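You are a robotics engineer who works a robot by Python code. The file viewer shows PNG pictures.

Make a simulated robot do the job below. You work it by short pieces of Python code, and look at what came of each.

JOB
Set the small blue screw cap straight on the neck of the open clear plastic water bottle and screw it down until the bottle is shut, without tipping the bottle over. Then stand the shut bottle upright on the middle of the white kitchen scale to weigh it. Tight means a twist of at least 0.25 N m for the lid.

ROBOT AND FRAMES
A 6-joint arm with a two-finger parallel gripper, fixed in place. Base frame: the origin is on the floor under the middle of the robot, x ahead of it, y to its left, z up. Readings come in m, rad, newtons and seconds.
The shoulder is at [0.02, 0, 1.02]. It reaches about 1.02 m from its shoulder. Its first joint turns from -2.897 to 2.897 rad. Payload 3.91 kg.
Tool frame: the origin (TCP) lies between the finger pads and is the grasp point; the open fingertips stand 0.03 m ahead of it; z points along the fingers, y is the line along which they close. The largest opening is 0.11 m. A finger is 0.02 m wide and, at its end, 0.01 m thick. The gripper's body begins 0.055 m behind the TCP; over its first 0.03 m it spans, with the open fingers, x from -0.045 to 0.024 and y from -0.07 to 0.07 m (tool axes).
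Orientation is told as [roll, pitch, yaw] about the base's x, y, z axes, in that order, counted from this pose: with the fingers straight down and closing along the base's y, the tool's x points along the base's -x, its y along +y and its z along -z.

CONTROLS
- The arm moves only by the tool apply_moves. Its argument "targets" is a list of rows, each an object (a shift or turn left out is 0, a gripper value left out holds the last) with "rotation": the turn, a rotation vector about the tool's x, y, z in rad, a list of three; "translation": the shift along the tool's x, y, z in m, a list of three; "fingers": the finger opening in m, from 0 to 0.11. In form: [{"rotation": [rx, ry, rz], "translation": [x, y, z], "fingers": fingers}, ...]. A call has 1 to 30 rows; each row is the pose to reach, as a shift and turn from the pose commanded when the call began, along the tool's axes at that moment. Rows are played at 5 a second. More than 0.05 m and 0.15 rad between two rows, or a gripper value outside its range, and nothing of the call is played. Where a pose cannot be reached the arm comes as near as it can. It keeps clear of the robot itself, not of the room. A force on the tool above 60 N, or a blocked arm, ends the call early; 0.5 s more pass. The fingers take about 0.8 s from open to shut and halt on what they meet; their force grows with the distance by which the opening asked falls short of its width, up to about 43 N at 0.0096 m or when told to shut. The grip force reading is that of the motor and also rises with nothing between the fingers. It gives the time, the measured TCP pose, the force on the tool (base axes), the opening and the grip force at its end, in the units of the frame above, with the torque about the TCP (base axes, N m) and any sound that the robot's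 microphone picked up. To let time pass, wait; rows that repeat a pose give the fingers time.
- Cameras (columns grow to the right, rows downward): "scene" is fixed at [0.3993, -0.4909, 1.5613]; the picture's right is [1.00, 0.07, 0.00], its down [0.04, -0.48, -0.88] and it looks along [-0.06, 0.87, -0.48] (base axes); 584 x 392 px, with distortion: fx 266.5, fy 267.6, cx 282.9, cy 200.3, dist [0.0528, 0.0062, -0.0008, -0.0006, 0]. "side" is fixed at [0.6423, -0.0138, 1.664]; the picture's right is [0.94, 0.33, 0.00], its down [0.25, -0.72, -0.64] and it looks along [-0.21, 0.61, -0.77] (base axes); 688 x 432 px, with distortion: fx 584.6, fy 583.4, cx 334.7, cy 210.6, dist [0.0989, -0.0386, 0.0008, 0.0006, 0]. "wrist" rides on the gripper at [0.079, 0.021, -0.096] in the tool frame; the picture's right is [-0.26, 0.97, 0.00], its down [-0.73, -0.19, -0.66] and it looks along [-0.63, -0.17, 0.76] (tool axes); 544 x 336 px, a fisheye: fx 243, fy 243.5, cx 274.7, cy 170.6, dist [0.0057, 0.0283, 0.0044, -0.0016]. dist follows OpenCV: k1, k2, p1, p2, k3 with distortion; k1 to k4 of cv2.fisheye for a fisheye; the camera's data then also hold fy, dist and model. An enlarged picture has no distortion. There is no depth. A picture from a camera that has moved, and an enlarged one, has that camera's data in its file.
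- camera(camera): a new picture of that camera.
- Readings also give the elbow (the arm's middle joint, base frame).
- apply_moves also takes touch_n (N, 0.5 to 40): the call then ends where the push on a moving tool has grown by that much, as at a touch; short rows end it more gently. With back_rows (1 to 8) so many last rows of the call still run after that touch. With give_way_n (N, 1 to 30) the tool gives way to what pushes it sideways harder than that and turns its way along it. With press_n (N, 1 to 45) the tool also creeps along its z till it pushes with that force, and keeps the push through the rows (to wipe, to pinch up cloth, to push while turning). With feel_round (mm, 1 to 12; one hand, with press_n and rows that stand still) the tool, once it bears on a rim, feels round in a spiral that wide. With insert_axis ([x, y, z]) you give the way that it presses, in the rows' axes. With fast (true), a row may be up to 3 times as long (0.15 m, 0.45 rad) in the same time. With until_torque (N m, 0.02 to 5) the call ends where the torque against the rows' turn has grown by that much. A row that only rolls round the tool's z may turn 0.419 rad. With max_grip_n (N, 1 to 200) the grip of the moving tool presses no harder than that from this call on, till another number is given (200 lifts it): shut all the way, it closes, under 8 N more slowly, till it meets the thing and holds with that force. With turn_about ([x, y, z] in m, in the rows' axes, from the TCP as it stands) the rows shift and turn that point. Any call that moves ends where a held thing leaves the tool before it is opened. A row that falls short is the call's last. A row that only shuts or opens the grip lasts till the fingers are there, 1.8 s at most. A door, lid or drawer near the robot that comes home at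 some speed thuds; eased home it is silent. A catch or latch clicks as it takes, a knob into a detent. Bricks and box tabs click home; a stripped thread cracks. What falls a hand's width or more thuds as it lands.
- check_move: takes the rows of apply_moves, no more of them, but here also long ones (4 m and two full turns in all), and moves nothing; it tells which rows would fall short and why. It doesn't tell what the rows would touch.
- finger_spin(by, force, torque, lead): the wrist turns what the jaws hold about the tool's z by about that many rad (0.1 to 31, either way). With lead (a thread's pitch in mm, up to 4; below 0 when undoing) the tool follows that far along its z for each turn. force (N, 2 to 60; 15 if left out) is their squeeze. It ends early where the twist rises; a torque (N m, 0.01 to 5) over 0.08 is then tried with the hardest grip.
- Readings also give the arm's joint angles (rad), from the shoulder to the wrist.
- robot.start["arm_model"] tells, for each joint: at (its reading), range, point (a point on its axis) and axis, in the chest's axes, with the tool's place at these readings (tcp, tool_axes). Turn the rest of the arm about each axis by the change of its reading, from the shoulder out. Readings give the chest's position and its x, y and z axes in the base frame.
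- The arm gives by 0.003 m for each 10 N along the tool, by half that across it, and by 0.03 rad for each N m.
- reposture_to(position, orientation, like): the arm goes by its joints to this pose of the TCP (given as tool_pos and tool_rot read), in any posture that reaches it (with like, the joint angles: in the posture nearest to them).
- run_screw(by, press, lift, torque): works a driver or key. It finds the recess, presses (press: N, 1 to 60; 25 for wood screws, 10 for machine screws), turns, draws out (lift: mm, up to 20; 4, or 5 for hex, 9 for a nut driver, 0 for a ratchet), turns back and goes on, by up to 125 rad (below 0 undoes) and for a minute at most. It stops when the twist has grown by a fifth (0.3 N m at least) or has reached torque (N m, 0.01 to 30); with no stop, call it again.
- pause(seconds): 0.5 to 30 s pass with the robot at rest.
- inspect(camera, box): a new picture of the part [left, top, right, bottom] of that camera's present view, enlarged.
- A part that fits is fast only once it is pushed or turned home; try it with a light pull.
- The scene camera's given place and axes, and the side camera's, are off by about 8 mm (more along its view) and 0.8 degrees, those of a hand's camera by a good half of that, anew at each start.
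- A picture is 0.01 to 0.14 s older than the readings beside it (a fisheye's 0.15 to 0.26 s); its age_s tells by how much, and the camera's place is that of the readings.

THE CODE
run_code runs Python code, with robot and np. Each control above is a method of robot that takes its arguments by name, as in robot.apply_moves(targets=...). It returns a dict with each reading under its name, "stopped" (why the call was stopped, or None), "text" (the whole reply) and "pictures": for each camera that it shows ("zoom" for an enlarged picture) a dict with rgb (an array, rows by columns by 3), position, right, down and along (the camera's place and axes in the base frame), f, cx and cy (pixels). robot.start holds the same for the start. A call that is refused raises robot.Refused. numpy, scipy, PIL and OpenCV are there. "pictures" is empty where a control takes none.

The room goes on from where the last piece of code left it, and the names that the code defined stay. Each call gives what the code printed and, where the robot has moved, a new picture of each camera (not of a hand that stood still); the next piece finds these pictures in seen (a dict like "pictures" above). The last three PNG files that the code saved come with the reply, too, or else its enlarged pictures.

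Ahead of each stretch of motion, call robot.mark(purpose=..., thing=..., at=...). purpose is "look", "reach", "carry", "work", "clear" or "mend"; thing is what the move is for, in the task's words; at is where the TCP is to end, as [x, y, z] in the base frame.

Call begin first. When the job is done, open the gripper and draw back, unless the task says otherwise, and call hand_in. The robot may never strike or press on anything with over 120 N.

Request:
begin()

```text
The code runs in /workdir/runs/start0.
time: 0.0
tool_pos: [0.1646, 0.4194, 1.1681]
tool_rot: [0.001, -0.001, -0.001]
contact_force: [0.1, -0.5, 1.5]
moment: [-0.03, -0.01, 0.02]
finger_gap: 0.1097
grasp_force: 0.1
joint angles: [-1.239, 0.185, 0.0, 1.475, 0.0, 1.48, 1.239]
elbow: [0.0371, 0.0446, 1.4388]
chest position: [0.0001, -0.0001, 1.0199]
chest axes: [[1.0, 0.0, 0.0], [0.0, 1.0, 0.0], [0.0, 0.0, 1.0]]
at 0 s; pictures: scene, wrist, side
```

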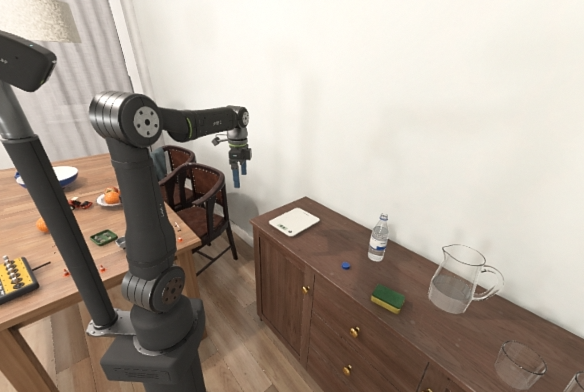

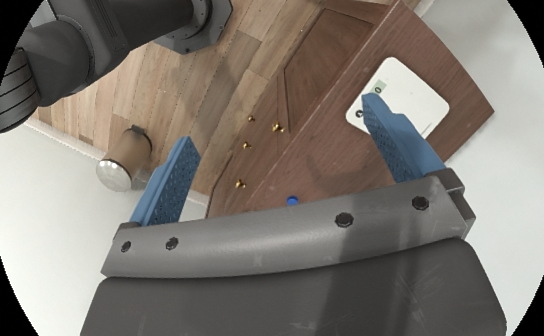

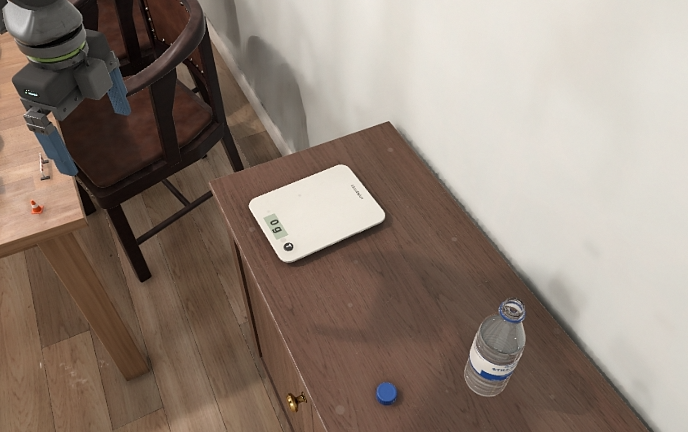

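```python
print(robot.start.keys())
print(robot.start['arm_model'])
for k,p in robot.start['pictures'].items():
    print(k,{a:b for a,b in p.items() if a!='rgb'})
from PIL import Image
import cv2
Z={}
def zoom(name,cam,box):
    r=robot.inspect(camera=cam,box=box)
    p=r['pictures']['zoom']; Z[name]=p
    Image.fromarray(p['rgb']).save(name+'.png')
    print(name,p['rgb'].shape,{a:b for a,b in p.items() if a!='rgb'})
    return p
zoom('s_bottle','side',[440,285,560,405])
zoom('c_bottle','scene',[330,205,410,280])
zoom('s_cap','side',[355,365,420,420])
```

```text
dict_keys(['stopped', 'text', 'time', 'tool_pos', 'tool_rot', 'contact_force', 'moment', 'finger_gap', 'grasp_force', 'joint angles', 'elbow', 'chest position', 'chest axes', 'pictures', 'arm_model'])
{'at': [-1.23901, 0.18518, 0.0, 1.47515, 0.0, 1.48091, 1.23866], 'range': [[-2.86234, 2.86234], [-1.46608, 2.05949], [0.0, 0.0], [0.03491, 2.6529], [-2.86234, 2.86234], [-2.00713, 2.00713], [-3.00197, 3.00197]], 'point': [[0.02, 0.0, -0.17], [0.02, 0.0, 0.0], [0.0276, 0.0219, 0.1238], [0.0356, 0.0452, 0.4183], [0.0762, 0.1632, 0.377], [0.1645, 0.4194, 0.3527], [0.1645, 0.4194, 0.2827]], 'axis': [[0.0, 0.0, -1.0], [-0.9455, 0.3257, 0.0], [0.0, 0.0, 0.0], [-0.9455, 0.3257, 0.0], [0.3244, 0.9417, -0.0895], [-0.9455, 0.3257, 0.0001], [0.0, 0.0003, -1.0]], 'slides': [False, False, False, False, False, False, False], 'tcp': [0.1645, 0.4194, 0.1477], 'tool_axes': [[-1.0, -0.0003, 0.0], [-0.0003, 1.0, 0.0003], [0.0, 0.0003, -1.0]]}
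scene {'position': array([ 0.3993, -0.4909,  1.5613]), 'right': array([0.9973, 0.0729, 0.    ]), 'down': array([ 0.0352, -0.4807, -0.8762]), 'along': array([-0.0639,  0.8739, -0.482 ]), 'f': 266.5, 'cx': 282.9, 'cy': 200.3, 'fy': 267.6, 'dist': array([ 0.0528,  0.0062, -0.0008, -0.0006,  0.    ]), 'model': 'radial', 'age_s': 0.115}
wrist {'position': array([0.0839, 0.4422, 1.263 ]), 'right': array([0.2585, 0.966 , 0.002 ]), 'down': array([ 0.7282, -0.1963,  0.6567]), 'along': array([ 0.6347, -0.1683, -0.7542]), 'f': 243.0, 'cx': 274.7, 'cy': 170.6, 'fy': 243.5, 'dist': array([ 0.0057,  0.0283,  0.0044, -0.0016]), 'model': 'fisheye', 'age_s': 0.224}
side {'position': array([ 0.6423, -0.0138,  1.664 ]), 'right': array([0.9431, 0.3325, 0.    ]), 'down': array([ 0.2545, -0.7218, -0.6436]), 'along': array([-0.214 ,  0.607 , -0.7654]), 'f': 584.6, 'cx': 334.7, 'cy': 210.6, 'fy': 583.4, 'dist': array([ 0.0989, -0.0386,  0.0008,  0.0006,  0.    ]), 'model': 'radial', 'age_s': 0.089}
s_bottle (433, 688, 3) {'position': array([ 0.6423, -0.0138,  1.664 ]), 'right': array([0.9431, 0.3325, 0.    ]), 'down': array([ 0.2545, -0.7218, -0.6436]), 'along': array([-0.214 ,  0.607 , -0.7654]), 'f': 2133.5, 'cx': -250.4, 'cy': -267.9, 'age_s': 0.089}
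c_bottle (391, 584, 3) {'position': array([ 0.3993, -0.4909,  1.5613]), 'right': array([0.9973, 0.0729, 0.    ]), 'down': array([ 0.0352, -0.4807, -0.8762]), 'along': array([-0.0639,  0.8739, -0.482 ]), 'f': 1405.5, 'cx': -163.1, 'cy': -24.9, 'age_s': 0.115}
s_cap (433, 688, 3) {'position': array([ 0.6423, -0.0138,  1.664 ]), 'right': array([0.9431, 0.3325, 0.    ]), 'down': array([ 0.2545, -0.7218, -0.6436]), 'along': array([-0.214 ,  0.607 , -0.7654]), 'f': 4695.0, 'cx': -75.9, 'cy': -1231.0, 'age_s': 0.089}
at 0 s; pictures: s_bottle.png, c_bottle.png, s_cap.png
```

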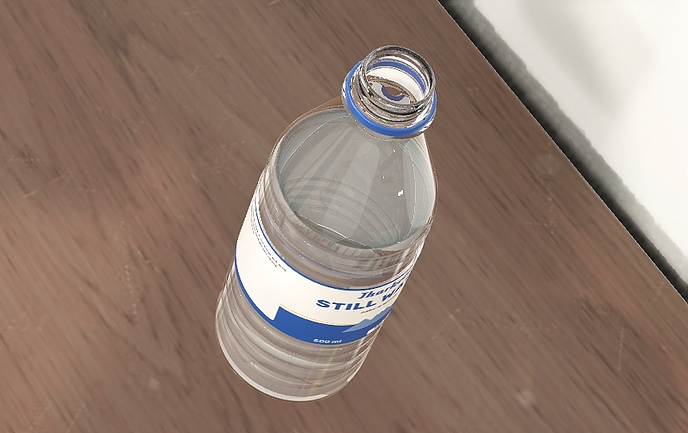

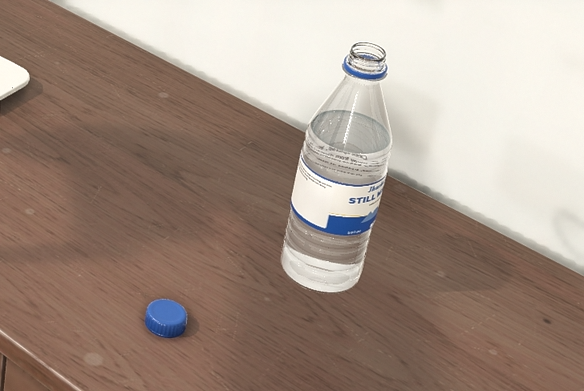

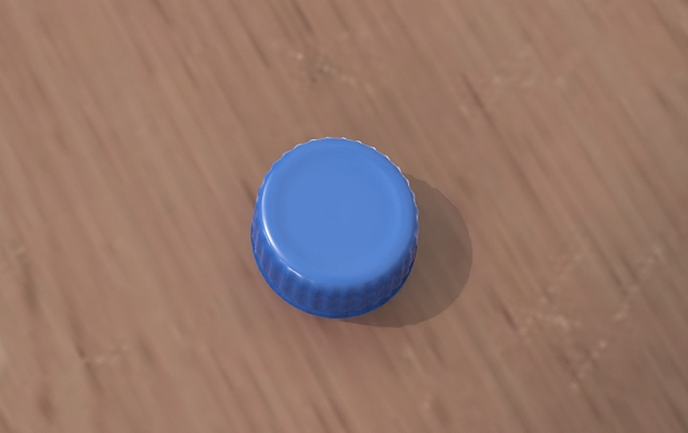

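```python
zoom('s_scale','side',[230,150,400,275])
zoom('c_scale','scene',[245,190,335,250])
zoom('c_cap','scene',[325,252,367,280])
```

```text
s_scale (433, 688, 3) {'position': array([ 0.6423, -0.0138,  1.664 ]), 'right': array([0.9431, 0.3325, 0.    ]), 'down': array([ 0.2545, -0.7218, -0.6436]), 'along': array([-0.214 ,  0.607 , -0.7654]), 'f': 2023.9, 'cx': 411.7, 'cy': 210.0, 'age_s': 0.089}
c_scale (391, 584, 3) {'position': array([ 0.3993, -0.4909,  1.5613]), 'right': array([0.9973, 0.0729, 0.    ]), 'down': array([ 0.0352, -0.4807, -0.8762]), 'along': array([-0.0639,  0.8739, -0.482 ]), 'f': 1731.1, 'cx': 245.9, 'cy': 68.5, 'age_s': 0.115}
c_cap (391, 584, 3) {'position': array([ 0.3993, -0.4909,  1.5613]), 'right': array([0.9973, 0.0729, 0.    ]), 'down': array([ 0.0352, -0.4807, -0.8762]), 'along': array([-0.0639,  0.8739, -0.482 ]), 'f': 3733.2, 'cx': -587.5, 'cy': -716.1, 'age_s': 0.115}
at 0 s; pictures: s_scale.png, c_scale.png, c_cap.png
```

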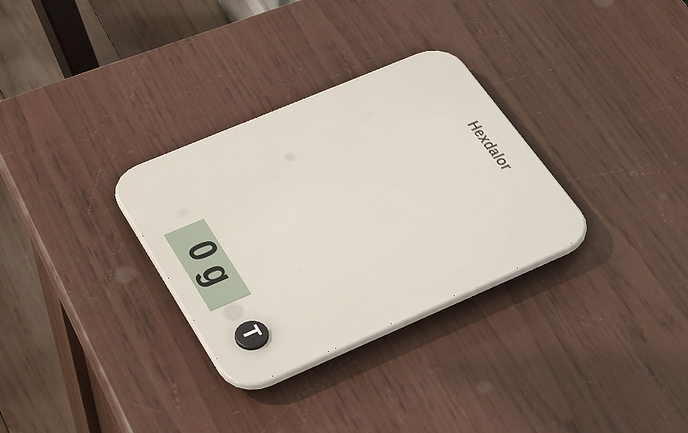

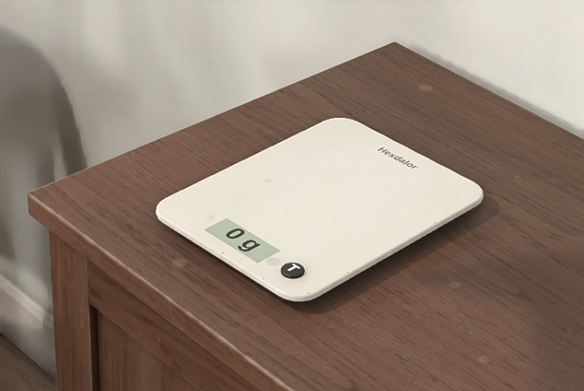

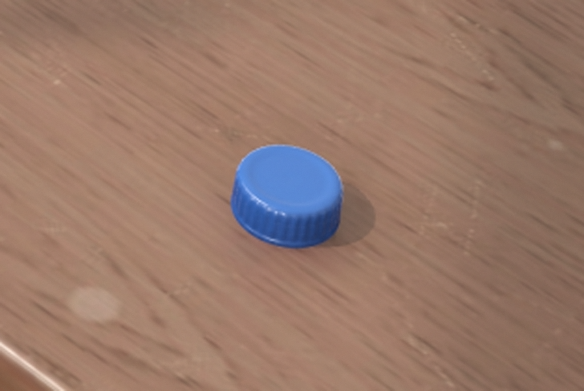

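```python
zoom('s_neck','side',[480,290,545,335])
zoom('c_neck','scene',[362,205,404,233])
zoom('w_cap','wrist',[252,170,332,220])
```

```text
s_neck (433, 688, 3) {'position': array([ 0.6423, -0.0138,  1.664 ]), 'right': array([0.9431, 0.3325, 0.    ]), 'down': array([ 0.2545, -0.7218, -0.6436]), 'along': array([-0.214 ,  0.607 , -0.7654]), 'f': 5639.1, 'cx': -1349.6, 'cy': -756.6, 'age_s': 0.089}
c_neck (391, 584, 3) {'position': array([ 0.3993, -0.4909,  1.5613]), 'right': array([0.9973, 0.0729, 0.    ]), 'down': array([ 0.0352, -0.4807, -0.8762]), 'along': array([-0.0639,  0.8739, -0.482 ]), 'f': 3757.3, 'cx': -1108.6, 'cy': -66.3, 'age_s': 0.115}
w_cap (544, 544, 3) {'position': array([0.0839, 0.4422, 1.263 ]), 'right': array([0.2585, 0.966 , 0.002 ]), 'down': array([ 0.7282, -0.1963,  0.6567]), 'along': array([ 0.6347, -0.1683, -0.7542]), 'f': 1606.9, 'cx': 152.5, 'cy': 105.6, 'age_s': 0.224}
at 0 s; pictures: s_neck.png, c_neck.png, w_cap.png
```

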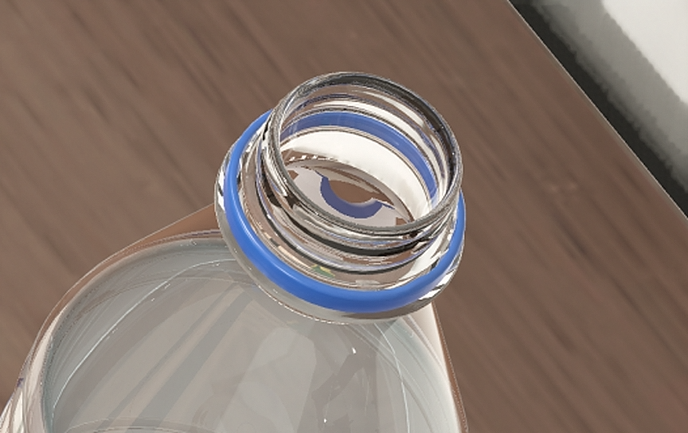

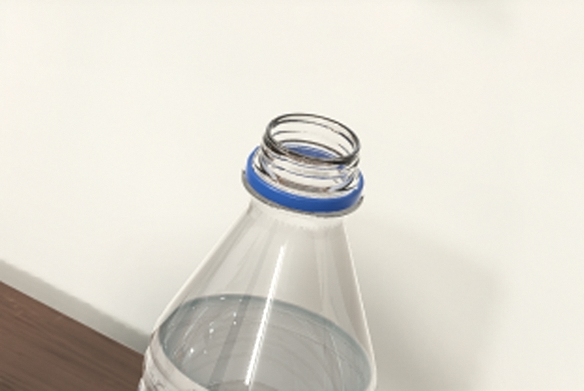

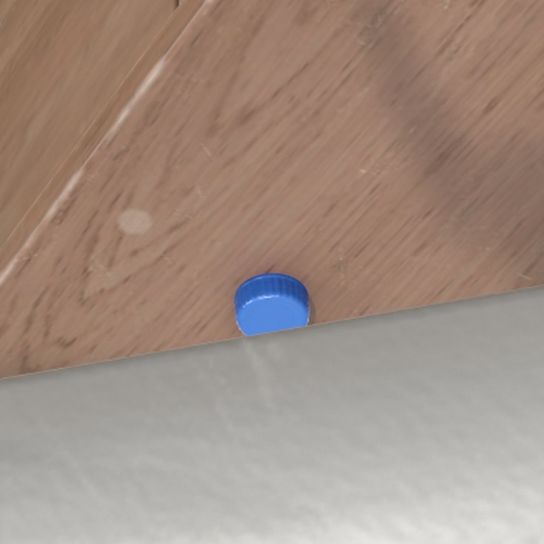

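```python
zoom('s_hand','side',[0,40,160,190])
zoom('c_hand','scene',[205,135,275,195])
zoom('w_scale','wrist',[330,0,510,160])
```

```text
s_hand (433, 688, 3) {'position': array([ 0.6423, -0.0138,  1.664 ]), 'right': array([0.9431, 0.3325, 0.    ]), 'down': array([ 0.2545, -0.7218, -0.6436]), 'along': array([-0.214 ,  0.607 , -0.7654]), 'f': 1707.5, 'cx': 1026.4, 'cy': 492.2, 'age_s': 0.089}
c_hand (391, 584, 3) {'position': array([ 0.3993, -0.4909,  1.5613]), 'right': array([0.9973, 0.0729, 0.    ]), 'down': array([ 0.0352, -0.4807, -0.8762]), 'along': array([-0.0639,  0.8739, -0.482 ]), 'f': 1753.0, 'cx': 572.7, 'cy': 425.9, 'age_s': 0.115}
w_scale (544, 544, 3) {'position': array([0.0839, 0.4422, 1.263 ]), 'right': array([0.2585, 0.966 , 0.002 ]), 'down': array([ 0.7282, -0.1963,  0.6567]), 'along': array([ 0.6347, -0.1683, -0.7542]), 'f': 259.0, 'cx': -11.7, 'cy': 555.4, 'age_s': 0.224}
at 0 s; pictures: s_hand.png, c_hand.png, w_scale.png
```

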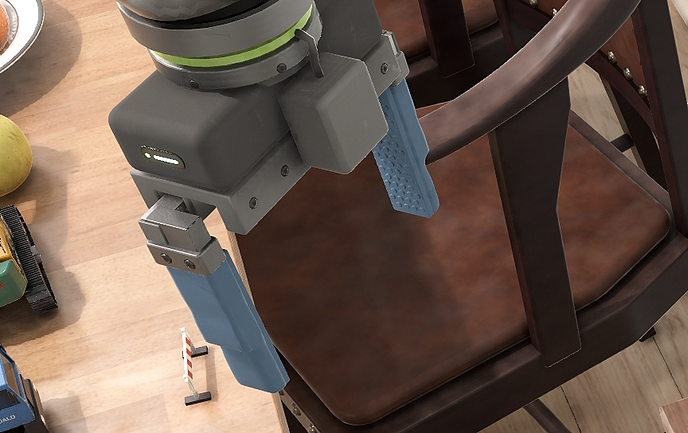

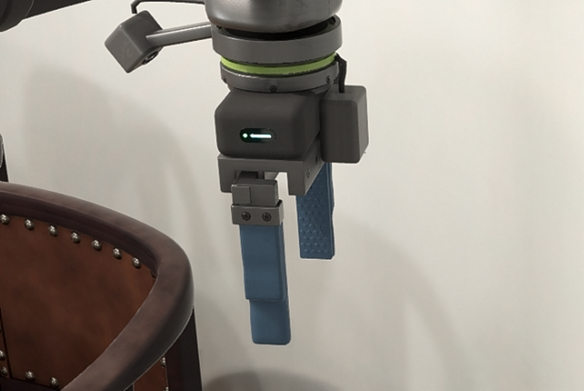

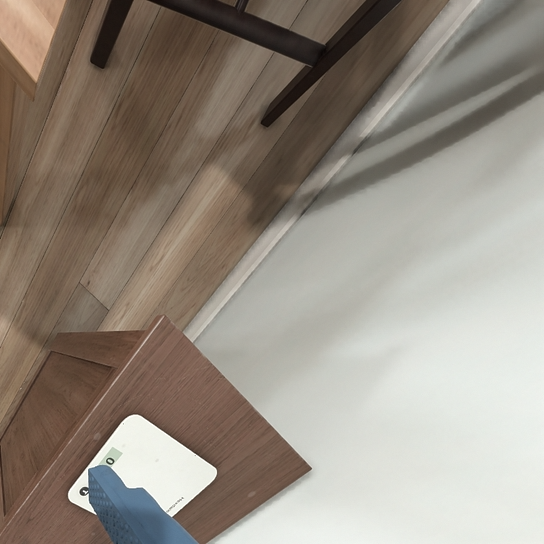

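```python
np.set_printoptions(precision=4,suppress=True,linewidth=150)
def ray(p,u,v):
    if 'dist' in p:
        K=np.array([[p['f'],0,p['cx']],[0,p['fy'],p['cy']],[0,0,1.]])
        pt=np.array([[[u,v]]],float)
        if p['model']=='fisheye': x,y=cv2.fisheye.undistortPoints(pt,K,np.array(p['dist']))[0,0]
        else: x,y=cv2.undistortPoints(pt,K,np.array(p['dist']))[0,0]
    else:
        x=(u-p['cx'])/p['f'];y=(v-p['cy'])/p['f']
    d=p['along']+x*p['right']+y*p['down']
    return np.array(p['position']),d/np.linalg.norm(d)
def tri(*rs):
    A=np.zeros((3,3));b=np.zeros(3)
    for o,d in rs:
        M=np.eye(3)-np.outer(d,d);A+=M;b+=M@o
    X=np.linalg.solve(A,b)
    return X,np.array([np.linalg.norm(np.cross(X-o,d)) for o,d in rs])
def proj(p,X):
    X=np.atleast_2d(X)-p['position']
    x=X@p['right'];y=X@p['down'];z=X@p['along']
    if 'dist' in p:
        K=np.array([[p['f'],0,p['cx']],[0,p['fy'],p['cy']],[0,0,1.]])
        P=np.c_[x,y,z][:,None,:]
        if p['model']=='fisheye': return cv2.fisheye.projectPoints(P,np.zeros(3),np.zeros(3),K,np.array(p['dist']))[0][:,0]
        return cv2.projectPoints(P,np.zeros(3),np.zeros(3),K,np.array(p['dist']))[0][:,0]
    return np.c_[p['cx']+p['f']*x/z,p['cy']+p['f']*y/z]
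def onz(r,z):
    o,d=r;return o+d*(z-o[2])/d[2]
obs={
'cap':[('s_cap',338,208),('c_cap',289,178),('w_cap',273,316)],
'neck':[('s_neck',366,153),('c_neck',313,139)],
'T':[('s_scale',252,333),('c_scale',293,269),('w_scale',84,492)],
'spot_scale':[('s_scale',290,157),('c_scale',268,181)],
'lcd1':[('s_scale',204,219),('c_scale',227,218),('w_scale',122,453)],
'lcd2':[('s_scale',164,235),('c_scale',204,230),('w_scale',112,446)],
'spot_t':[('c_cap',94,303),('w_cap',135,221)],
'cornerB':[('c_scale',393,42),('w_scale',312,469)],
'cornerF':[('c_scale',29,194),('w_scale',163,315)],
'spot2':[('s_scale',484,388),('c_scale',397,293)],
'spot3':[('s_scale',124,275),('c_scale',178,263),('w_scale',97,437)],
'tipA':[('s_hand',265,387),('c_hand',271,343)],
'tipB':[('s_hand',416,211),('c_hand',317,257)],
}
for k,v in obs.items():
    print(k,*tri(*[ray(Z[n],u,w) for n,u,w in v]))
```

```text
cap [0.5954 0.3578 0.8052] [0.0012 0.0009 0.0019]
neck [0.7312 0.4365 1.0008] [0.0022 0.0022]
T [0.3553 0.5566 0.8144] [0.0033 0.0026 0.0018]
spot_scale [0.3315 0.6666 0.8225] [0.001 0.001]
lcd1 [0.2997 0.6225 0.8118] [0.0039 0.0042 0.0024]
lcd2 [0.2834 0.6054 0.8112] [0.0041 0.0043 0.0025]
spot_t [0.536  0.3141 0.7944] [0.0011 0.0011]
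cornerB [0.4339 0.9836 0.7848] [0.002 0.002]
cornerF [0.1337 0.6737 0.7936] [0.0043 0.0043]
spot2 [0.4509 0.6148 0.7467] [0.0159 0.0159]
spot3 [0.2668 0.5849 0.7946] [0.0045 0.0028 0.0026]
tipA [0.1746 0.348  1.1428] [0.0006 0.0006]
tipB [0.1756 0.4642 1.1443] [0.0005 0.0005]
at 0 s; pictures: none, as the robot has not moved
```

```python
from scipy.spatial.transform import Rotation as Rot
from scipy.optimize import least_squares
R0=np.diag([-1.,1,-1])
def Rm(rpy): return Rot.from_euler('xyz',rpy).as_matrix()@R0
def Ry(yaw): return Rm([0,0,yaw])
last=robot.start
cmd={'p':np.array(last['tool_pos']),'R':Rm(last['tool_rot'])}
print(last['tool_pos'],last['tool_rot'],last['joint angles'])
def rows_for(poses):
    out=[]
    for p,R,f in poses:
        r={'translation':(cmd['R'].T@(np.array(p)-cmd['p'])).tolist(),'rotation':Rot.from_matrix(cmd['R'].T@R).as_rotvec().tolist()}
        if f is not None: r['fingers']=float(f)
        out.append(r)
    return out
def bez(P,s):
    P=[np.array(a,float) for a in P]
    while len(P)>1: P=[a*(1-s)+b*s for a,b in zip(P[:-1],P[1:])]
    return P[0]
def ease(n):
    t=np.arange(1,n+1)/n
    return t*t*(3-2*t)
def corr(p,x):
    q=dict(p);Rc=np.c_[p['right'],p['down'],p['along']]
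    q['position']=p['position']+Rc@x[:3]
    Rn=Rc@Rot.from_rotvec(x[3:6]).as_matrix()
    q['right'],q['down'],q['along']=Rn.T
    return q
ob={k:v for k,v in obs.items() if k!='spot2'}
known={'tipA':np.array([0.1646,0.3544,1.1381]),'tipB':np.array([0.1646,0.4744,1.1381])}
free=[k for k in ob if k not in known]
X0=np.array([tri(*[ray(Z[n],u,w) for n,u,w in ob[k]])[0] for k in free])
ci={'s':0,'c':1,'w':2}
def res(x):
    C=x[:18].reshape(3,6);P=dict(zip(free,x[18:].reshape(-1,3)));P.update(known);r=[]
    for k,v in ob.items():
        for n,u,w in v:
            r+=list((proj(corr(Z[n],C[ci[n[0]]]),P[k])[0]-[u,w])/2.0)
    for i,s in enumerate([1,1,.55]):
        r+=list(C[i,:3]/(np.array([.005,.005,.008])*s))+list(C[i,3:]/(0.009*s))
    zs=np.array([P[k][2] for k in['spot_t','cornerB','cornerF','spot3']]);r+=list((zs-zs.mean())/0.002)
    return np.array(r)
s=least_squares(res,np.r_[np.zeros(18),X0.ravel()],x_scale=0.01)
C0=s.x[:18].reshape(3,6);print(C0,s.cost)
P0=dict(zip(free,s.x[18:].reshape(-1,3)))
for k in P0:print(k,P0[k])
hov=np.array([P0['cap'][0],P0['cap'][1],0.895])
path=[(bez([cmd['p'],[0.40,0.39,1.15],hov+[0,0,0.17],hov],u),Ry(1.8*u),0.11-0.05*u) for u in ease(20)]
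print(robot.check_move(targets=rows_for(path))['text'])
```

```text
[0.1646, 0.4194, 1.1681] [0.001, -0.001, -0.001] [-1.239, 0.185, 0.0, 1.475, 0.0, 1.48, 1.239]
[[-0.0015  0.0011 -0.0003  0.0038 -0.0015  0.0064]
 [-0.0003  0.0004 -0.0034  0.0007 -0.0062 -0.0117]
 [-0.0016 -0.      0.0019 -0.0003 -0.0051 -0.0004]] 4.158407118814424
cap [0.5903 0.3549 0.8105]
neck [0.7249 0.4319 1.0083]
T [0.351  0.5523 0.8198]
spot_scale [0.3236 0.6758 0.8164]
lcd1 [0.2961 0.6172 0.8178]
lcd2 [0.2799 0.6002 0.8171]
spot_t [0.5315 0.3109 0.7991]
cornerB [0.4221 0.9585 0.7991]
cornerF [0.1309 0.6644 0.7991]
spot3 [0.2628 0.5802 0.7993]
every row is in reach
at 0 s; pictures: scene, wrist, side
```

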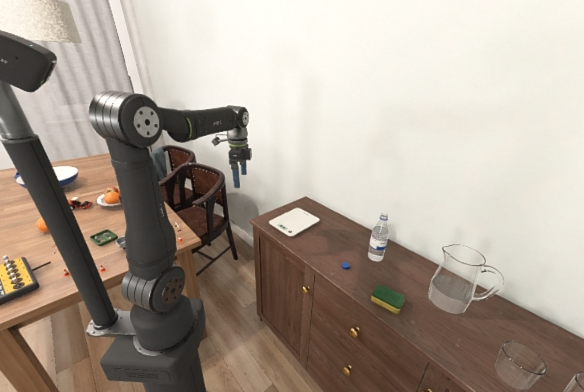

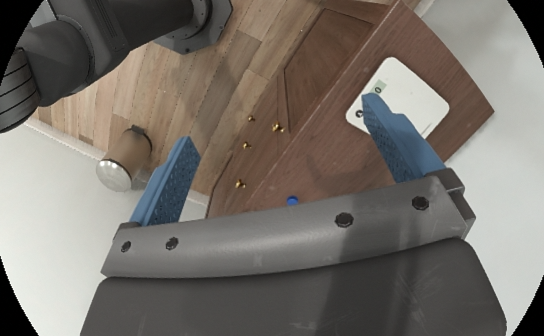

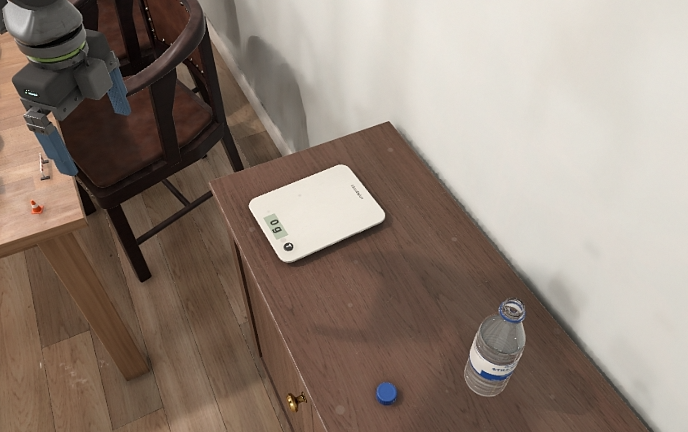

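```python
def go(poses,**kw):
    global last
    r=robot.apply_moves(targets=rows_for(poses),**kw);last=r
    if r['stopped'] is None and not any(k in kw for k in('press_n','give_way_n')):
        cmd['p']=np.array(poses[-1][0],float);cmd['R']=poses[-1][1]
    else:
        cmd['p']=np.array(r['tool_pos']);cmd['R']=Rm(r['tool_rot'])
    print(r['text']);return r
robot.mark(purpose='reach',thing='small blue screw cap',at=hov.tolist())
r=go(path)
```

```text
time: 4.4
tool_pos: [0.5897, 0.3545, 0.8939]
tool_rot: [0.002, 0.005, 1.803]
contact_force: [-0.6, 0.6, 0.5]
moment: [0.03, -0.01, -0.01]
finger_gap: 0.0603
grasp_force: 0.0
joint angles: [-0.559, 0.937, 0.0, 1.065, -0.003, 1.145, -1.241]
elbow: [0.2927, 0.1692, 1.294]
joints allow a turn about the tool's z of: [4.189, -1.745]
chest position: [0.0001, -0.0001, 1.0199]
chest axes: [[1.0, 0.0, 0.0], [0.0, 1.0, 0.0], [0.0, 0.0, 1.0]]
at 4 s; pictures: scene, wrist, side
```

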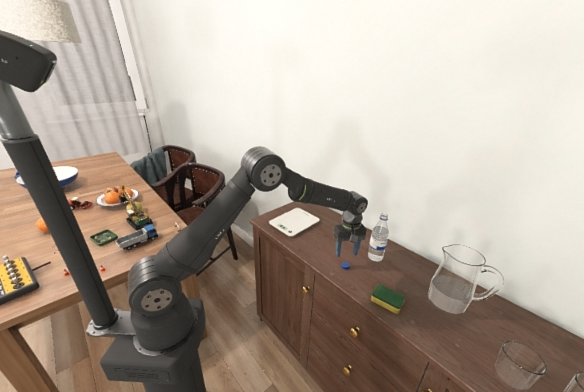

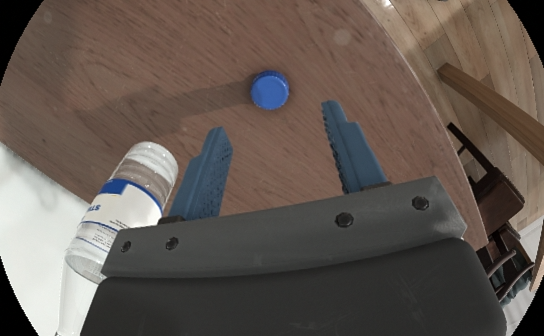

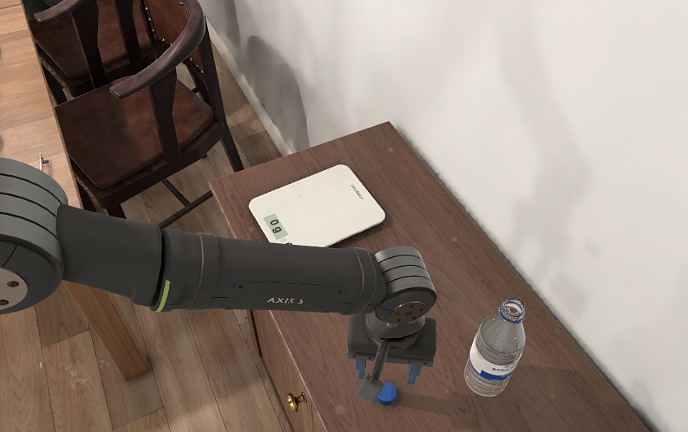

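```python
POSE={0:(np.array(robot.start['tool_pos']),Rm(robot.start['tool_rot']),robot.start['finger_gap'])}
def keep(i): POSE[i]=(np.array(last['tool_pos']),Rm(last['tool_rot']),last['finger_gap'])
keep(1)
W1=seen['wrist']
zoom('w1','wrist',[190,10,370,170])
zoom('c1','scene',[318,236,378,276])
zoom('s1','side',[325,345,445,420])
```

```text
w1 (544, 544, 3) {'position': array([0.5851, 0.2741, 0.9905]), 'right': array([-0.9995,  0.0303,  0.0003]), 'down': array([0.0232, 0.7581, 0.6517]), 'along': array([ 0.0195,  0.6514, -0.7585]), 'f': 599.6, 'cx': 254.2, 'cy': 516.1, 'age_s': 0.202}
c1 (391, 584, 3) {'position': array([ 0.3993, -0.4909,  1.5613]), 'right': array([0.9973, 0.0729, 0.    ]), 'down': array([ 0.0352, -0.4807, -0.8762]), 'along': array([-0.0639,  0.8739, -0.482 ]), 'f': 2615.2, 'cx': -342.9, 'cy': -346.2, 'age_s': 0.093}
s1 (433, 688, 3) {'position': array([ 0.6423, -0.0138,  1.664 ]), 'right': array([0.9431, 0.3325, 0.    ]), 'down': array([ 0.2545, -0.7218, -0.6436]), 'along': array([-0.214 ,  0.607 , -0.7654]), 'f': 3381.5, 'cx': 55.9, 'cy': -768.7, 'age_s': 0.067}
at 4 s; pictures: w1.png, c1.png, s1.png
```

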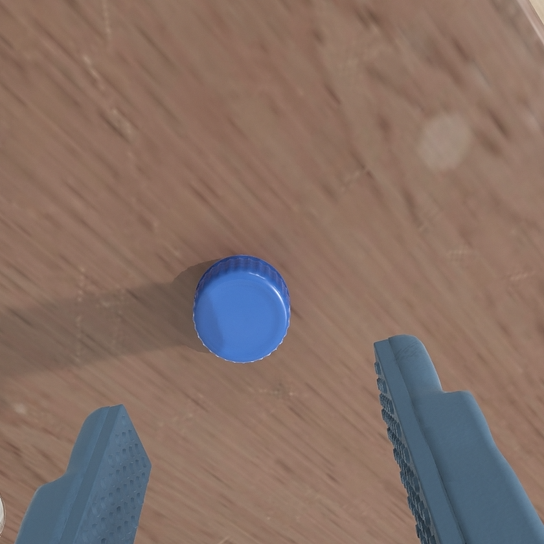

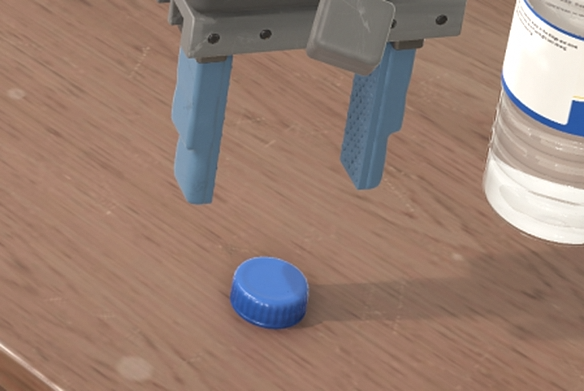

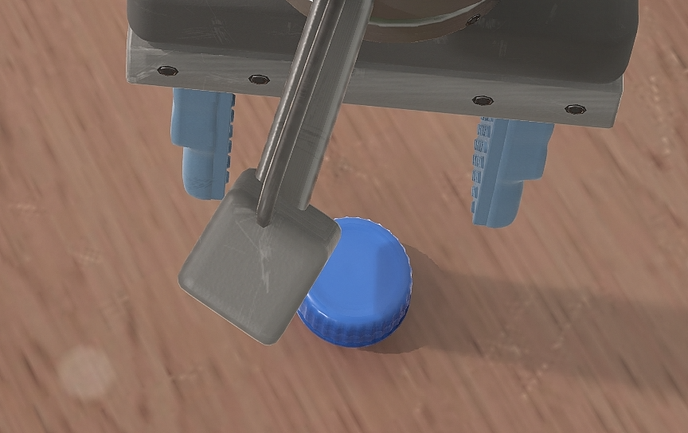

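```python
Z['w1raw']=W1; Z['w0raw']=robot.start['pictures']['wrist']
ang=np.linspace(0,2*np.pi,16,endpoint=False);DIR=np.c_[np.cos(ang),np.sin(ang)]
def blue_support(n,uv):
    im=Z[n]['rgb'].astype(float);m=(cv2.GaussianBlur(im[...,2]-im[...,0],(0,0),0.7)>12).astype(np.uint8)
    _,lab=cv2.connectedComponents(m);ys,xs=np.nonzero(lab==lab[uv[1],uv[0]])
    return (np.c_[xs,ys]@DIR.T).max(0)+0.3
sil={n:blue_support(n,uv) for n,uv in [('s_cap',(338,208)),('c_cap',(289,178)),('w1',(241,315)),('c1',(271,283))]}
th=np.linspace(0,2*np.pi,72,endpoint=False);CIR=np.c_[np.cos(th),np.sin(th),0*th]
def capmodel(c,r,h,R=np.eye(3)):
    return c+np.r_[CIR*r,CIR*r+[0,0,h-0.0015],CIR*(r-0.0015)+[0,0,h]]@R.T
ob={k:list(v) for k,v in obs.items() if k not in('spot2','cap','tipA','tipB')}
ob['spot_t']+=[('w1',444,142),('c1',134,368),('s1',85,370)]
free=list(ob);X0=np.array([P0[k] for k in free])
def toolobs(t):
    sx,sz,y1,y2,e=t
    g=POSE[1][2]/2+e
    return [(0,[0,-0.065,0.03],[('s_hand',265,387),('c_hand',271,343)],3),
    (0,[0,0.055+e,0.03],[('s_hand',412,213),('c_hand',316,258)],2),
    (1,[.01,g,.03],[('w1',374,343),('c1',212,203),('s1',224,198)],1.5),
    (1,[.01,-g,.03],[('w1',122,404),('c1',357,189),('s1',474,225)],1.5),
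    (1,[-.01,-g,.03],[('w1',152,466),('c1',340,162)],1.5),
    (1,[sx,-y2,sz],[('w1raw',125.5,246),('s1',576,109),('c1',442,20)],1),
    (1,[sx,-y1,sz],[('w1raw',171.5,243),('s1',483,100)],1),
    (1,[sx,y1,sz],[('w1raw',344,219.5),('s1',259,79),('c1',265,34)],1),
    (1,[sx,y2,sz],[('w1raw',420,203),('s1',167,70),('c1',214,38)],1)]
def res(x,show=False):
    C=x[:18].reshape(3,6);t=x[18:23];cap=x[23:28];P=dict(zip(free,x[28:].reshape(-1,3)));r=[]
    cam={}
    def cm(n):
        if n not in cam: cam[n]=corr(Z[n],C[ci[n[0]]])
        return cam[n]
    for k,v in ob.items():
        for n,u,w in v:
            e=proj(cm(n),P[k])[0]-[u,w];r+=list(e/1.5)
            if show:print(k,n,e.round(1))
    for i,pt,v,sg in toolobs(t):
        for n,u,w in v:
            e=proj(cm(n),POSE[i][0]+POSE[i][1]@pt)[0]-[u,w];r+=list(e/sg)
            if show:print(i,np.array(pt),n,e.round(1))
    for n,sp in sil.items():
        e=(proj(cm(n),capmodel(cap[:3],cap[3],cap[4]))@DIR.T).max(0)-sp;r+=list(e/2)
        if show:print(n,e.round(1))
    for i,s in enumerate([1,1,.55]):
        r+=list(C[i,:3]/(np.array([.005,.005,.008])*s))+list(C[i,3:]/(0.009*s))
    zs=np.array([P[k][2] for k in['spot_t','cornerB','cornerF','spot3']]);r+=list((zs-cap[2])/np.array([.0002,.002,.002,.0002]))
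    r+=[(t[4]-.0005)/.0007]
    return np.array(r)
s=least_squares(res,np.r_[C0.ravel(),.024,-.06,.03,.055,.0005,.59,.355,.8,.015,.012,X0.ravel()],x_scale=0.01)
res(s.x,True)
C1=s.x[:18].reshape(3,6);T1=s.x[18:23];CAP=s.x[23:28];P1=dict(zip(free,s.x[28:].reshape(-1,3)))
sd=np.sqrt(np.diag(np.linalg.inv(s.jac.T@s.jac)))
print(C1,s.cost,T1,'cap',CAP,sd[23:31],sep='\n')
for k in P1:print(k,P1[k])
```

```text
neck s_neck [0.1 0.1]
neck c_neck [-0.3 -0.1]
T s_scale [0.2 0.3]
T c_scale [-0.3 -0.4]
T w_scale [-0.  -0.2]
spot_scale s_scale [0.1 0.2]
spot_scale c_scale [-0.2 -0.2]
lcd1 s_scale [ 0.1 -0.1]
lcd1 c_scale [-0.3  0.2]
lcd1 w_scale [0.1 0.5]
lcd2 s_scale [ 0.3 -0. ]
lcd2 c_scale [-0.6  0. ]
lcd2 w_scale [-0.1  0.5]
spot_t c_cap [-0.1 -0.1]
spot_t w_cap [-0.3 -0.6]
spot_t w1 [1.7 0.6]
spot_t c1 [ 0.5 -0.4]
spot_t s1 [1.4 1.1]
cornerB c_scale [ 0.3 -0.4]
cornerB w_scale [-0.5 -0.9]
cornerF c_scale [-0.6 -0.4]
cornerF w_scale [0.1 0.8]
spot3 s_scale [-0.  -0.2]
spot3 c_scale [ 0.4 -0.2]
spot3 w_scale [-0.9 -0.8]
0 [ 0.    -0.065  0.03 ] s_hand [-4.8 -0.1]
0 [ 0.    -0.065  0.03 ] c_hand [0.  0.5]
0 [0.    0.056 0.03 ] s_hand [ 2.5 -1.1]
0 [0.    0.056 0.03 ] c_hand [ 1.3 -0.6]
1 [0.01   0.0311 0.03  ] w1 [-0.9 -1.7]
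1 [0.01   0.0311 0.03  ] c1 [-1.   0.4]
1 [0.01   0.0311 0.03  ] s1 [0.  1.1]
1 [ 0.01   -0.0311  0.03  ] w1 [ 0.2 -0.9]
1 [ 0.01   -0.0311  0.03  ] c1 [0.3 0.9]
1 [ 0.01   -0.0311  0.03  ] s1 [-0.3 -2. ]
1 [-0.01   -0.0311  0.03  ] w1 [0.1 0.3]
1 [-0.01   -0.0311  0.03  ] c1 [-1.  -3.4]
1 [ 0.024  -0.0461 -0.0642] w1raw [0.3 0.5]
1 [ 0.024  -0.0461 -0.0642] s1 [ 0.1 -0.4]
1 [ 0.024  -0.0461 -0.0642] c1 [-0.3 -0.5]
1 [ 0.024  -0.0253 -0.0642] w1raw [-0.   0.4]
1 [ 0.024  -0.0253 -0.0642] s1 [0.2 0. ]
1 [ 0.024   0.0253 -0.0642] w1raw [-0.3  0.1]
1 [ 0.024   0.0253 -0.0642] s1 [-0.2  0.1]
1 [ 0.024   0.0253 -0.0642] c1 [0.4 0.2]
1 [ 0.024   0.0461 -0.0642] w1raw [-0.  -0.3]
1 [ 0.024   0.0461 -0.0642] s1 [0.2 0.6]
1 [ 0.024   0.0461 -0.0642] c1 [-0.6  0.5]
s_cap [-0.4 -1.7 -0.7 -0.1  0.5  0.4  0.5 -0.4 -1.1  1.   0.8 -0.  -0.1  0.   0.3 -0.2]
c_cap [ 0.8 -0.9 -0.3 -0.   0.9 -0.2 -0.2 -0.6 -1.1  0.3  0.5 -0.6 -0.2 -0.9 -0.5  0.5]
w1 [ 0.3  0.4  0.9  0.4  0.9  0.4  0.7  0.6  1.1 -0.5 -0.2  0.   0.5 -0.2  0.3 -0.5]
c1 [ 0.7  0.2  0.6  0.4  1.  -0.  -0.  -0.9 -0.6 -0.3 -0.4 -1.  -0.3 -0.9 -0.1  0.7]
[[ 0.0039  0.0024 -0.0044  0.0046 -0.004   0.0076]
 [-0.0011  0.0022 -0.0114  0.003  -0.0039 -0.0145]
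 [-0.0009  0.0057 -0.0011  0.0033 -0.0076 -0.0015]]
23.002374014577544
[ 0.024  -0.0642  0.0253  0.0461  0.001 ]
cap
[0.594  0.3522 0.8    0.0155 0.013 ]
[0.0002 0.0004 0.0007 0.0001 0.0006 0.0004 0.001  0.0011]
neck [0.7289 0.4297 1.0112]
T [0.3538 0.552  0.8205]
spot_scale [0.3264 0.6753 0.8178]
lcd1 [0.2986 0.6174 0.8183]
lcd2 [0.2822 0.6004 0.8175]
spot_t [0.535  0.3088 0.7999]
cornerB [0.4257 0.9614 0.8   ]
cornerF [0.1323 0.6659 0.7991]
spot3 [0.2652 0.5801 0.7999]
at 4 s; pictures: none, as the robot has not moved
```

```python
g=np.array([0.5944,0.3525,0.8338])
robot.mark(purpose='reach',thing='small blue screw cap',at=g.tolist())
p0=cmd['p'].copy()
r=go([(bez([p0,g+[0,0,0.03],g],u),Ry(1.8),0.06-0.018*u) for u in ease(7)])
rel=Rm(r['tool_rot']).T@(CAP[:3]-np.array(r['tool_pos']));print('cap bottom in tool',rel)
if r['stopped'] is None and np.hypot(*rel[:2])<0.0012 and 0.0315<rel[2]<0.0345:
    r=go([(g,Ry(1.8),0.0)])
```

```text
time: 6.1
tool_pos: [0.5934, 0.353, 0.8318]
tool_rot: [0.004, 0.0, 1.8]
contact_force: [-0.1, -0.8, -0.2]
moment: [-0.02, 0.0, 0.0]
finger_gap: 0.0422
grasp_force: 0.1
joint angles: [-0.552, 1.026, 0.0, 1.068, 0.002, 1.051, -1.25]
elbow: [0.3107, 0.1822, 1.2619]
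joints allow a turn about the tool's z of: [4.189, -1.745]
chest position: [0.0001, -0.0001, 1.0199]
chest axes: [[1.0, 0.0, 0.0], [0.0, 1.0, 0.0], [0.0, 0.0, 1.0]]
cap bottom in tool [ 0.0009 -0.0005  0.0318]
time: 7.1
tool_pos: [0.5934, 0.353, 0.832]
tool_rot: [0.004, 0.0, 1.8]
contact_force: [-0.1, 0.6, 0.4]
mean force: [0.14, -0.22, 0.12]
moment: [0.01, -0.03, 0.01]
finger_gap: 0.0301
grasp_force: 43.1
joint angles: [-0.552, 1.026, 0.0, 1.068, 0.002, 1.051, -1.25]
elbow: [0.3107, 0.1822, 1.2619]
joints allow a turn about the tool's z of: [4.189, -1.745]
chest position: [0.0001, -0.0001, 1.0199]
chest axes: [[1.0, 0.0, 0.0], [0.0, 1.0, 0.0], [0.0, 0.0, 1.0]]
at 7 s; pictures: scene, wrist, side
```

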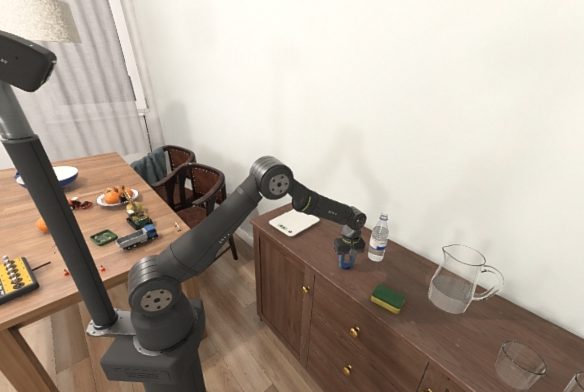

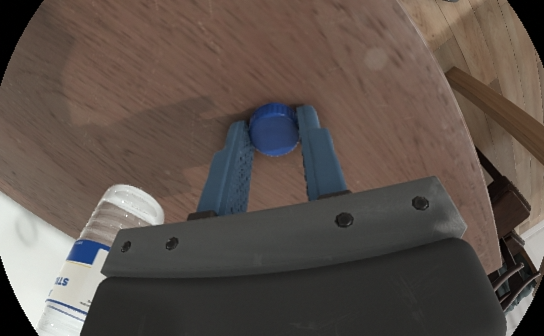

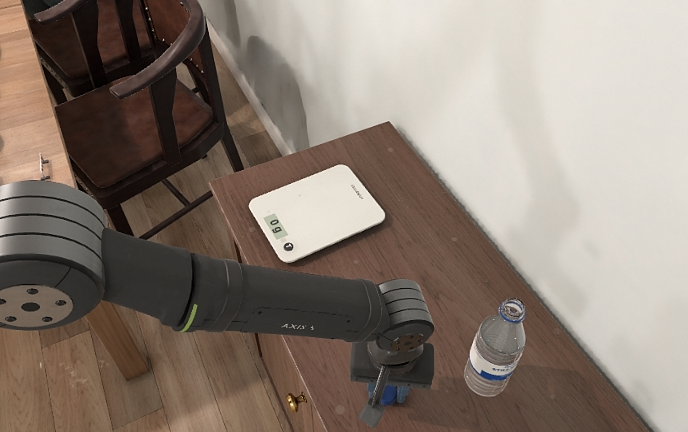

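```python
keep(2)
zoom('w2','wrist',[220,80,330,180])
zoom('c2','scene',[325,250,367,278])
NECK=P1['neck'].copy()
YAW=3.3
hv=NECK+[0,0,0.032+0.022]
p0=cmd['p'].copy()
def sm(t): t=np.clip(t,0,1);return t*t*(3-2*t)
n=18
path=[(bez([p0,p0+[0,0,0.20],[p0[0],p0[1],1.12],hv+[0,0,0.035],hv],u),Ry(1.8+(YAW-1.8)*sm(((i+1)/n-0.12)/0.88)),None) for i,u in enumerate(ease(n))]
for p,R,_ in path: print(p,round(np.hypot(*(p-NECK)[:2]),3),round(p[2]-0.032-NECK[2],3),Rot.from_matrix(Ry(1.8).T@R).as_rotvec()[2].round(2))
print(robot.check_move(targets=rows_for(path))['text'])
```

```text
w2 (544, 544, 3) {'position': array([0.5912, 0.2723, 0.928 ]), 'right': array([-0.9995,  0.0301,  0.0033]), 'down': array([0.0249, 0.7558, 0.6543]), 'along': array([ 0.0172,  0.654 , -0.7562]), 'f': 1127.4, 'cx': 270.4, 'cy': 473.3, 'age_s': 0.232}
c2 (391, 584, 3) {'position': array([ 0.3993, -0.4909,  1.5613]), 'right': array([0.9973, 0.0729, 0.    ]), 'down': array([ 0.0352, -0.4807, -0.8762]), 'along': array([-0.0639,  0.8739, -0.482 ]), 'f': 3733.2, 'cx': -587.5, 'cy': -688.7, 'age_s': 0.057}
[0.5944 0.3525 0.8409] 0.155 -0.202 0.0
[0.5944 0.3525 0.8604] 0.155 -0.183 0.0
[0.5946 0.3526 0.8893] 0.155 -0.154 -0.01
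[0.5954 0.3531 0.924 ] 0.154 -0.119 -0.06
[0.5975 0.3543 0.9607] 0.152 -0.082 -0.13
[0.602  0.3568 0.9962] 0.146 -0.047 -0.22
[0.6097 0.3613 1.0278] 0.137 -0.015 -0.33
[0.6212 0.3679 1.0534] 0.124 0.01 -0.46
[0.6364 0.3766 1.0722] 0.107 0.029 -0.6
[0.6544 0.3869 1.0839] 0.086 0.041 -0.74
[0.6735 0.3979 1.0892] 0.064 0.046 -0.88
[0.6916 0.4083 1.0894] 0.043 0.046 -1.02
[0.7069 0.4171 1.086 ] 0.025 0.043 -1.15
[0.7181 0.4235 1.0807] 0.012 0.038 -1.26
[0.7249 0.4274 1.0749] 0.005 0.032 -1.36
[0.728  0.4292 1.0699] 0.001 0.027 -1.43
[0.7289 0.4296 1.0664] 0.0 0.023 -1.48
[0.7289 0.4297 1.0652] 0.0 0.022 -1.5
would fall short: row 12, 13, 14, 15, 16, 17, 18 (row 12: joint 3 at its end (1 is at the shoulder); short by 0.014 m and 0.087 rad; no clear posture reaches the last pose from here)
at 7 s; pictures: scene, wrist, side, w2.png, c2.png
```

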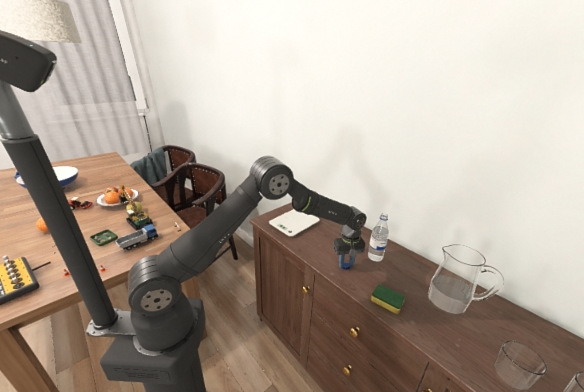

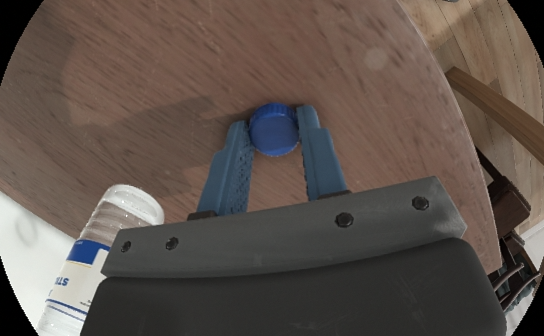

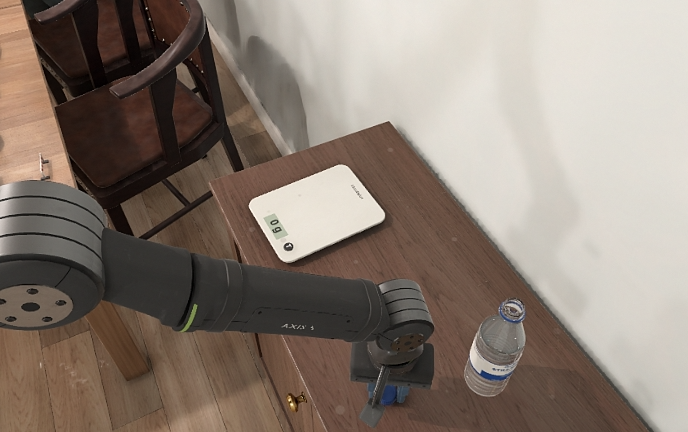

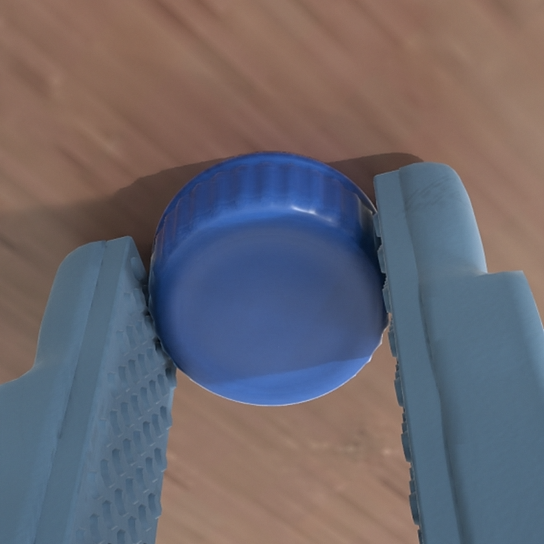

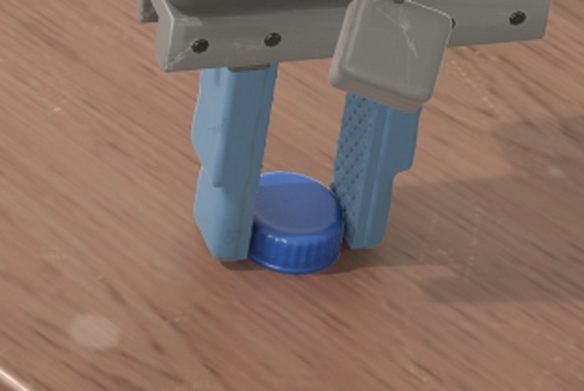

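```python
def cam(n,C=None): return corr(Z[n],(C1 if C is None else C)[ci[n[0]]])
def overlay(n,curves,out,sc=2):
    im=cv2.resize(Z[n]['rgb'],None,fx=sc,fy=sc,interpolation=cv2.INTER_CUBIC)
    for X,col in curves:
        for u,v in proj(cam(n),X): cv2.circle(im,(int(round((u+.5)*sc-.5)),int(round((v+.5)*sc-.5))),1,col,-1)
    Image.fromarray(im).save(out)
cv=[(NECK+CIR*0.0125,(255,0,0)),(NECK+CIR*0.0165-[0,0,0.017],(0,255,0)),(NECK+CIR*0.015-[0,0,0.012],(255,255,0)),(np.r_[NECK[:2],0.806]+CIR*0.032,(255,0,255))]
overlay('s_neck',cv,'o1.png');overlay('c_neck',cv,'o2.png');overlay('c_bottle',cv,'o3.png')
def Rt(yaw,tilt): return Rot.from_euler('z',yaw).as_matrix()@Rot.from_euler('y',-tilt).as_matrix()@R0
TILT=0.40
Rb=Rt(1.0,TILT);print('tool z',Rb[:,2])
gb=np.r_[NECK[:2],0.998]-Rb[:,2]*0.020
pre=gb-Rb[:,2]*0.042
SPOT=np.array([0.515,0.489])
Rb2=Rt(1.5,TILT);gb2=np.r_[SPOT,0.998]-Rb2[:,2]*0.020
p0=cmd['p'].copy();n=14
path=[(p0,Ry(1.8),0.05)]+[(bez([p0,p0+[0,0,0.16],pre-Rb[:,2]*0.07+[-0.02,-0.01,0],pre],u),Rt(1.8-0.8*sm(((i+1)/n-.1)/.9),TILT*sm(((i+1)/n-.1)/.9)),0.06) for i,u in enumerate(ease(n))]
for p,R,_ in path:
    pts=np.array([[x,y,0.03] for x in(-.01,.01) for y in(-.04,-.03,.03,.04)]+[[x,y,z] for x in(-.06,.024) for y in(-.07,0,.07) for z in(-.055,-.12)])@R.T+p
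    d=np.hypot(np.hypot(*(pts-NECK)[:,:2].T),np.maximum(pts[:,2]-NECK[2],0))
    print(p,d.min().round(3))
print(robot.check_move(targets=rows_for(path))['text'])
later=[(pre,Rb,None),(gb,Rb,None),(gb+[0,0,.02],Rb,None),(gb2+[0,0,.02],Rb2,None),(gb2,Rb2,None),(gb2-Rb2[:,2]*.05,Rb2,None),(g,Ry(2.4),None),(np.r_[SPOT,1.10],Ry(3.6),None),(np.r_[SPOT,1.03],Ry(3.6),None),(np.r_[SPOT,1.03],Ry(1.),None),(np.r_[SPOT,1.03],Ry(-2.),None),([0.385,0.665,1.10],Ry(-1.8),None)]
print(robot.check_move(targets=rows_for(later))['text'])
```

```text
tool z [ 0.2104  0.3277 -0.9211]
[0.5944 0.3525 0.8338] 0.08
[0.5945 0.3525 0.8408] 0.08
[0.5952 0.3527 0.86  ] 0.079
[0.5978 0.3535 0.8888] 0.074
[0.6035 0.3552 0.9237] 0.065
[0.6131 0.3582 0.9611] 0.052
[0.6263 0.3627 0.9973] 0.06
[0.6421 0.3686 1.0286] 0.068
[0.6592 0.3756 1.0523] 0.055
[0.6757 0.3832 1.0668] 0.052
[0.6902 0.391  1.0722] 0.048
[0.7016 0.3981 1.0702] 0.045
[0.7097 0.404  1.0641] 0.04
[0.7143 0.4079 1.0578] 0.037
[0.7159 0.4094 1.0551] 0.036
every row is in reach
would fall short: row 11, 12 (row 11: joint 6 at its end (1 is at the shoulder); short by 0.001 m and 0.489 rad; another posture of the arm reaches the last pose)
at 7 s; pictures: scene, wrist, side, o1.png, o2.png, o3.png
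```

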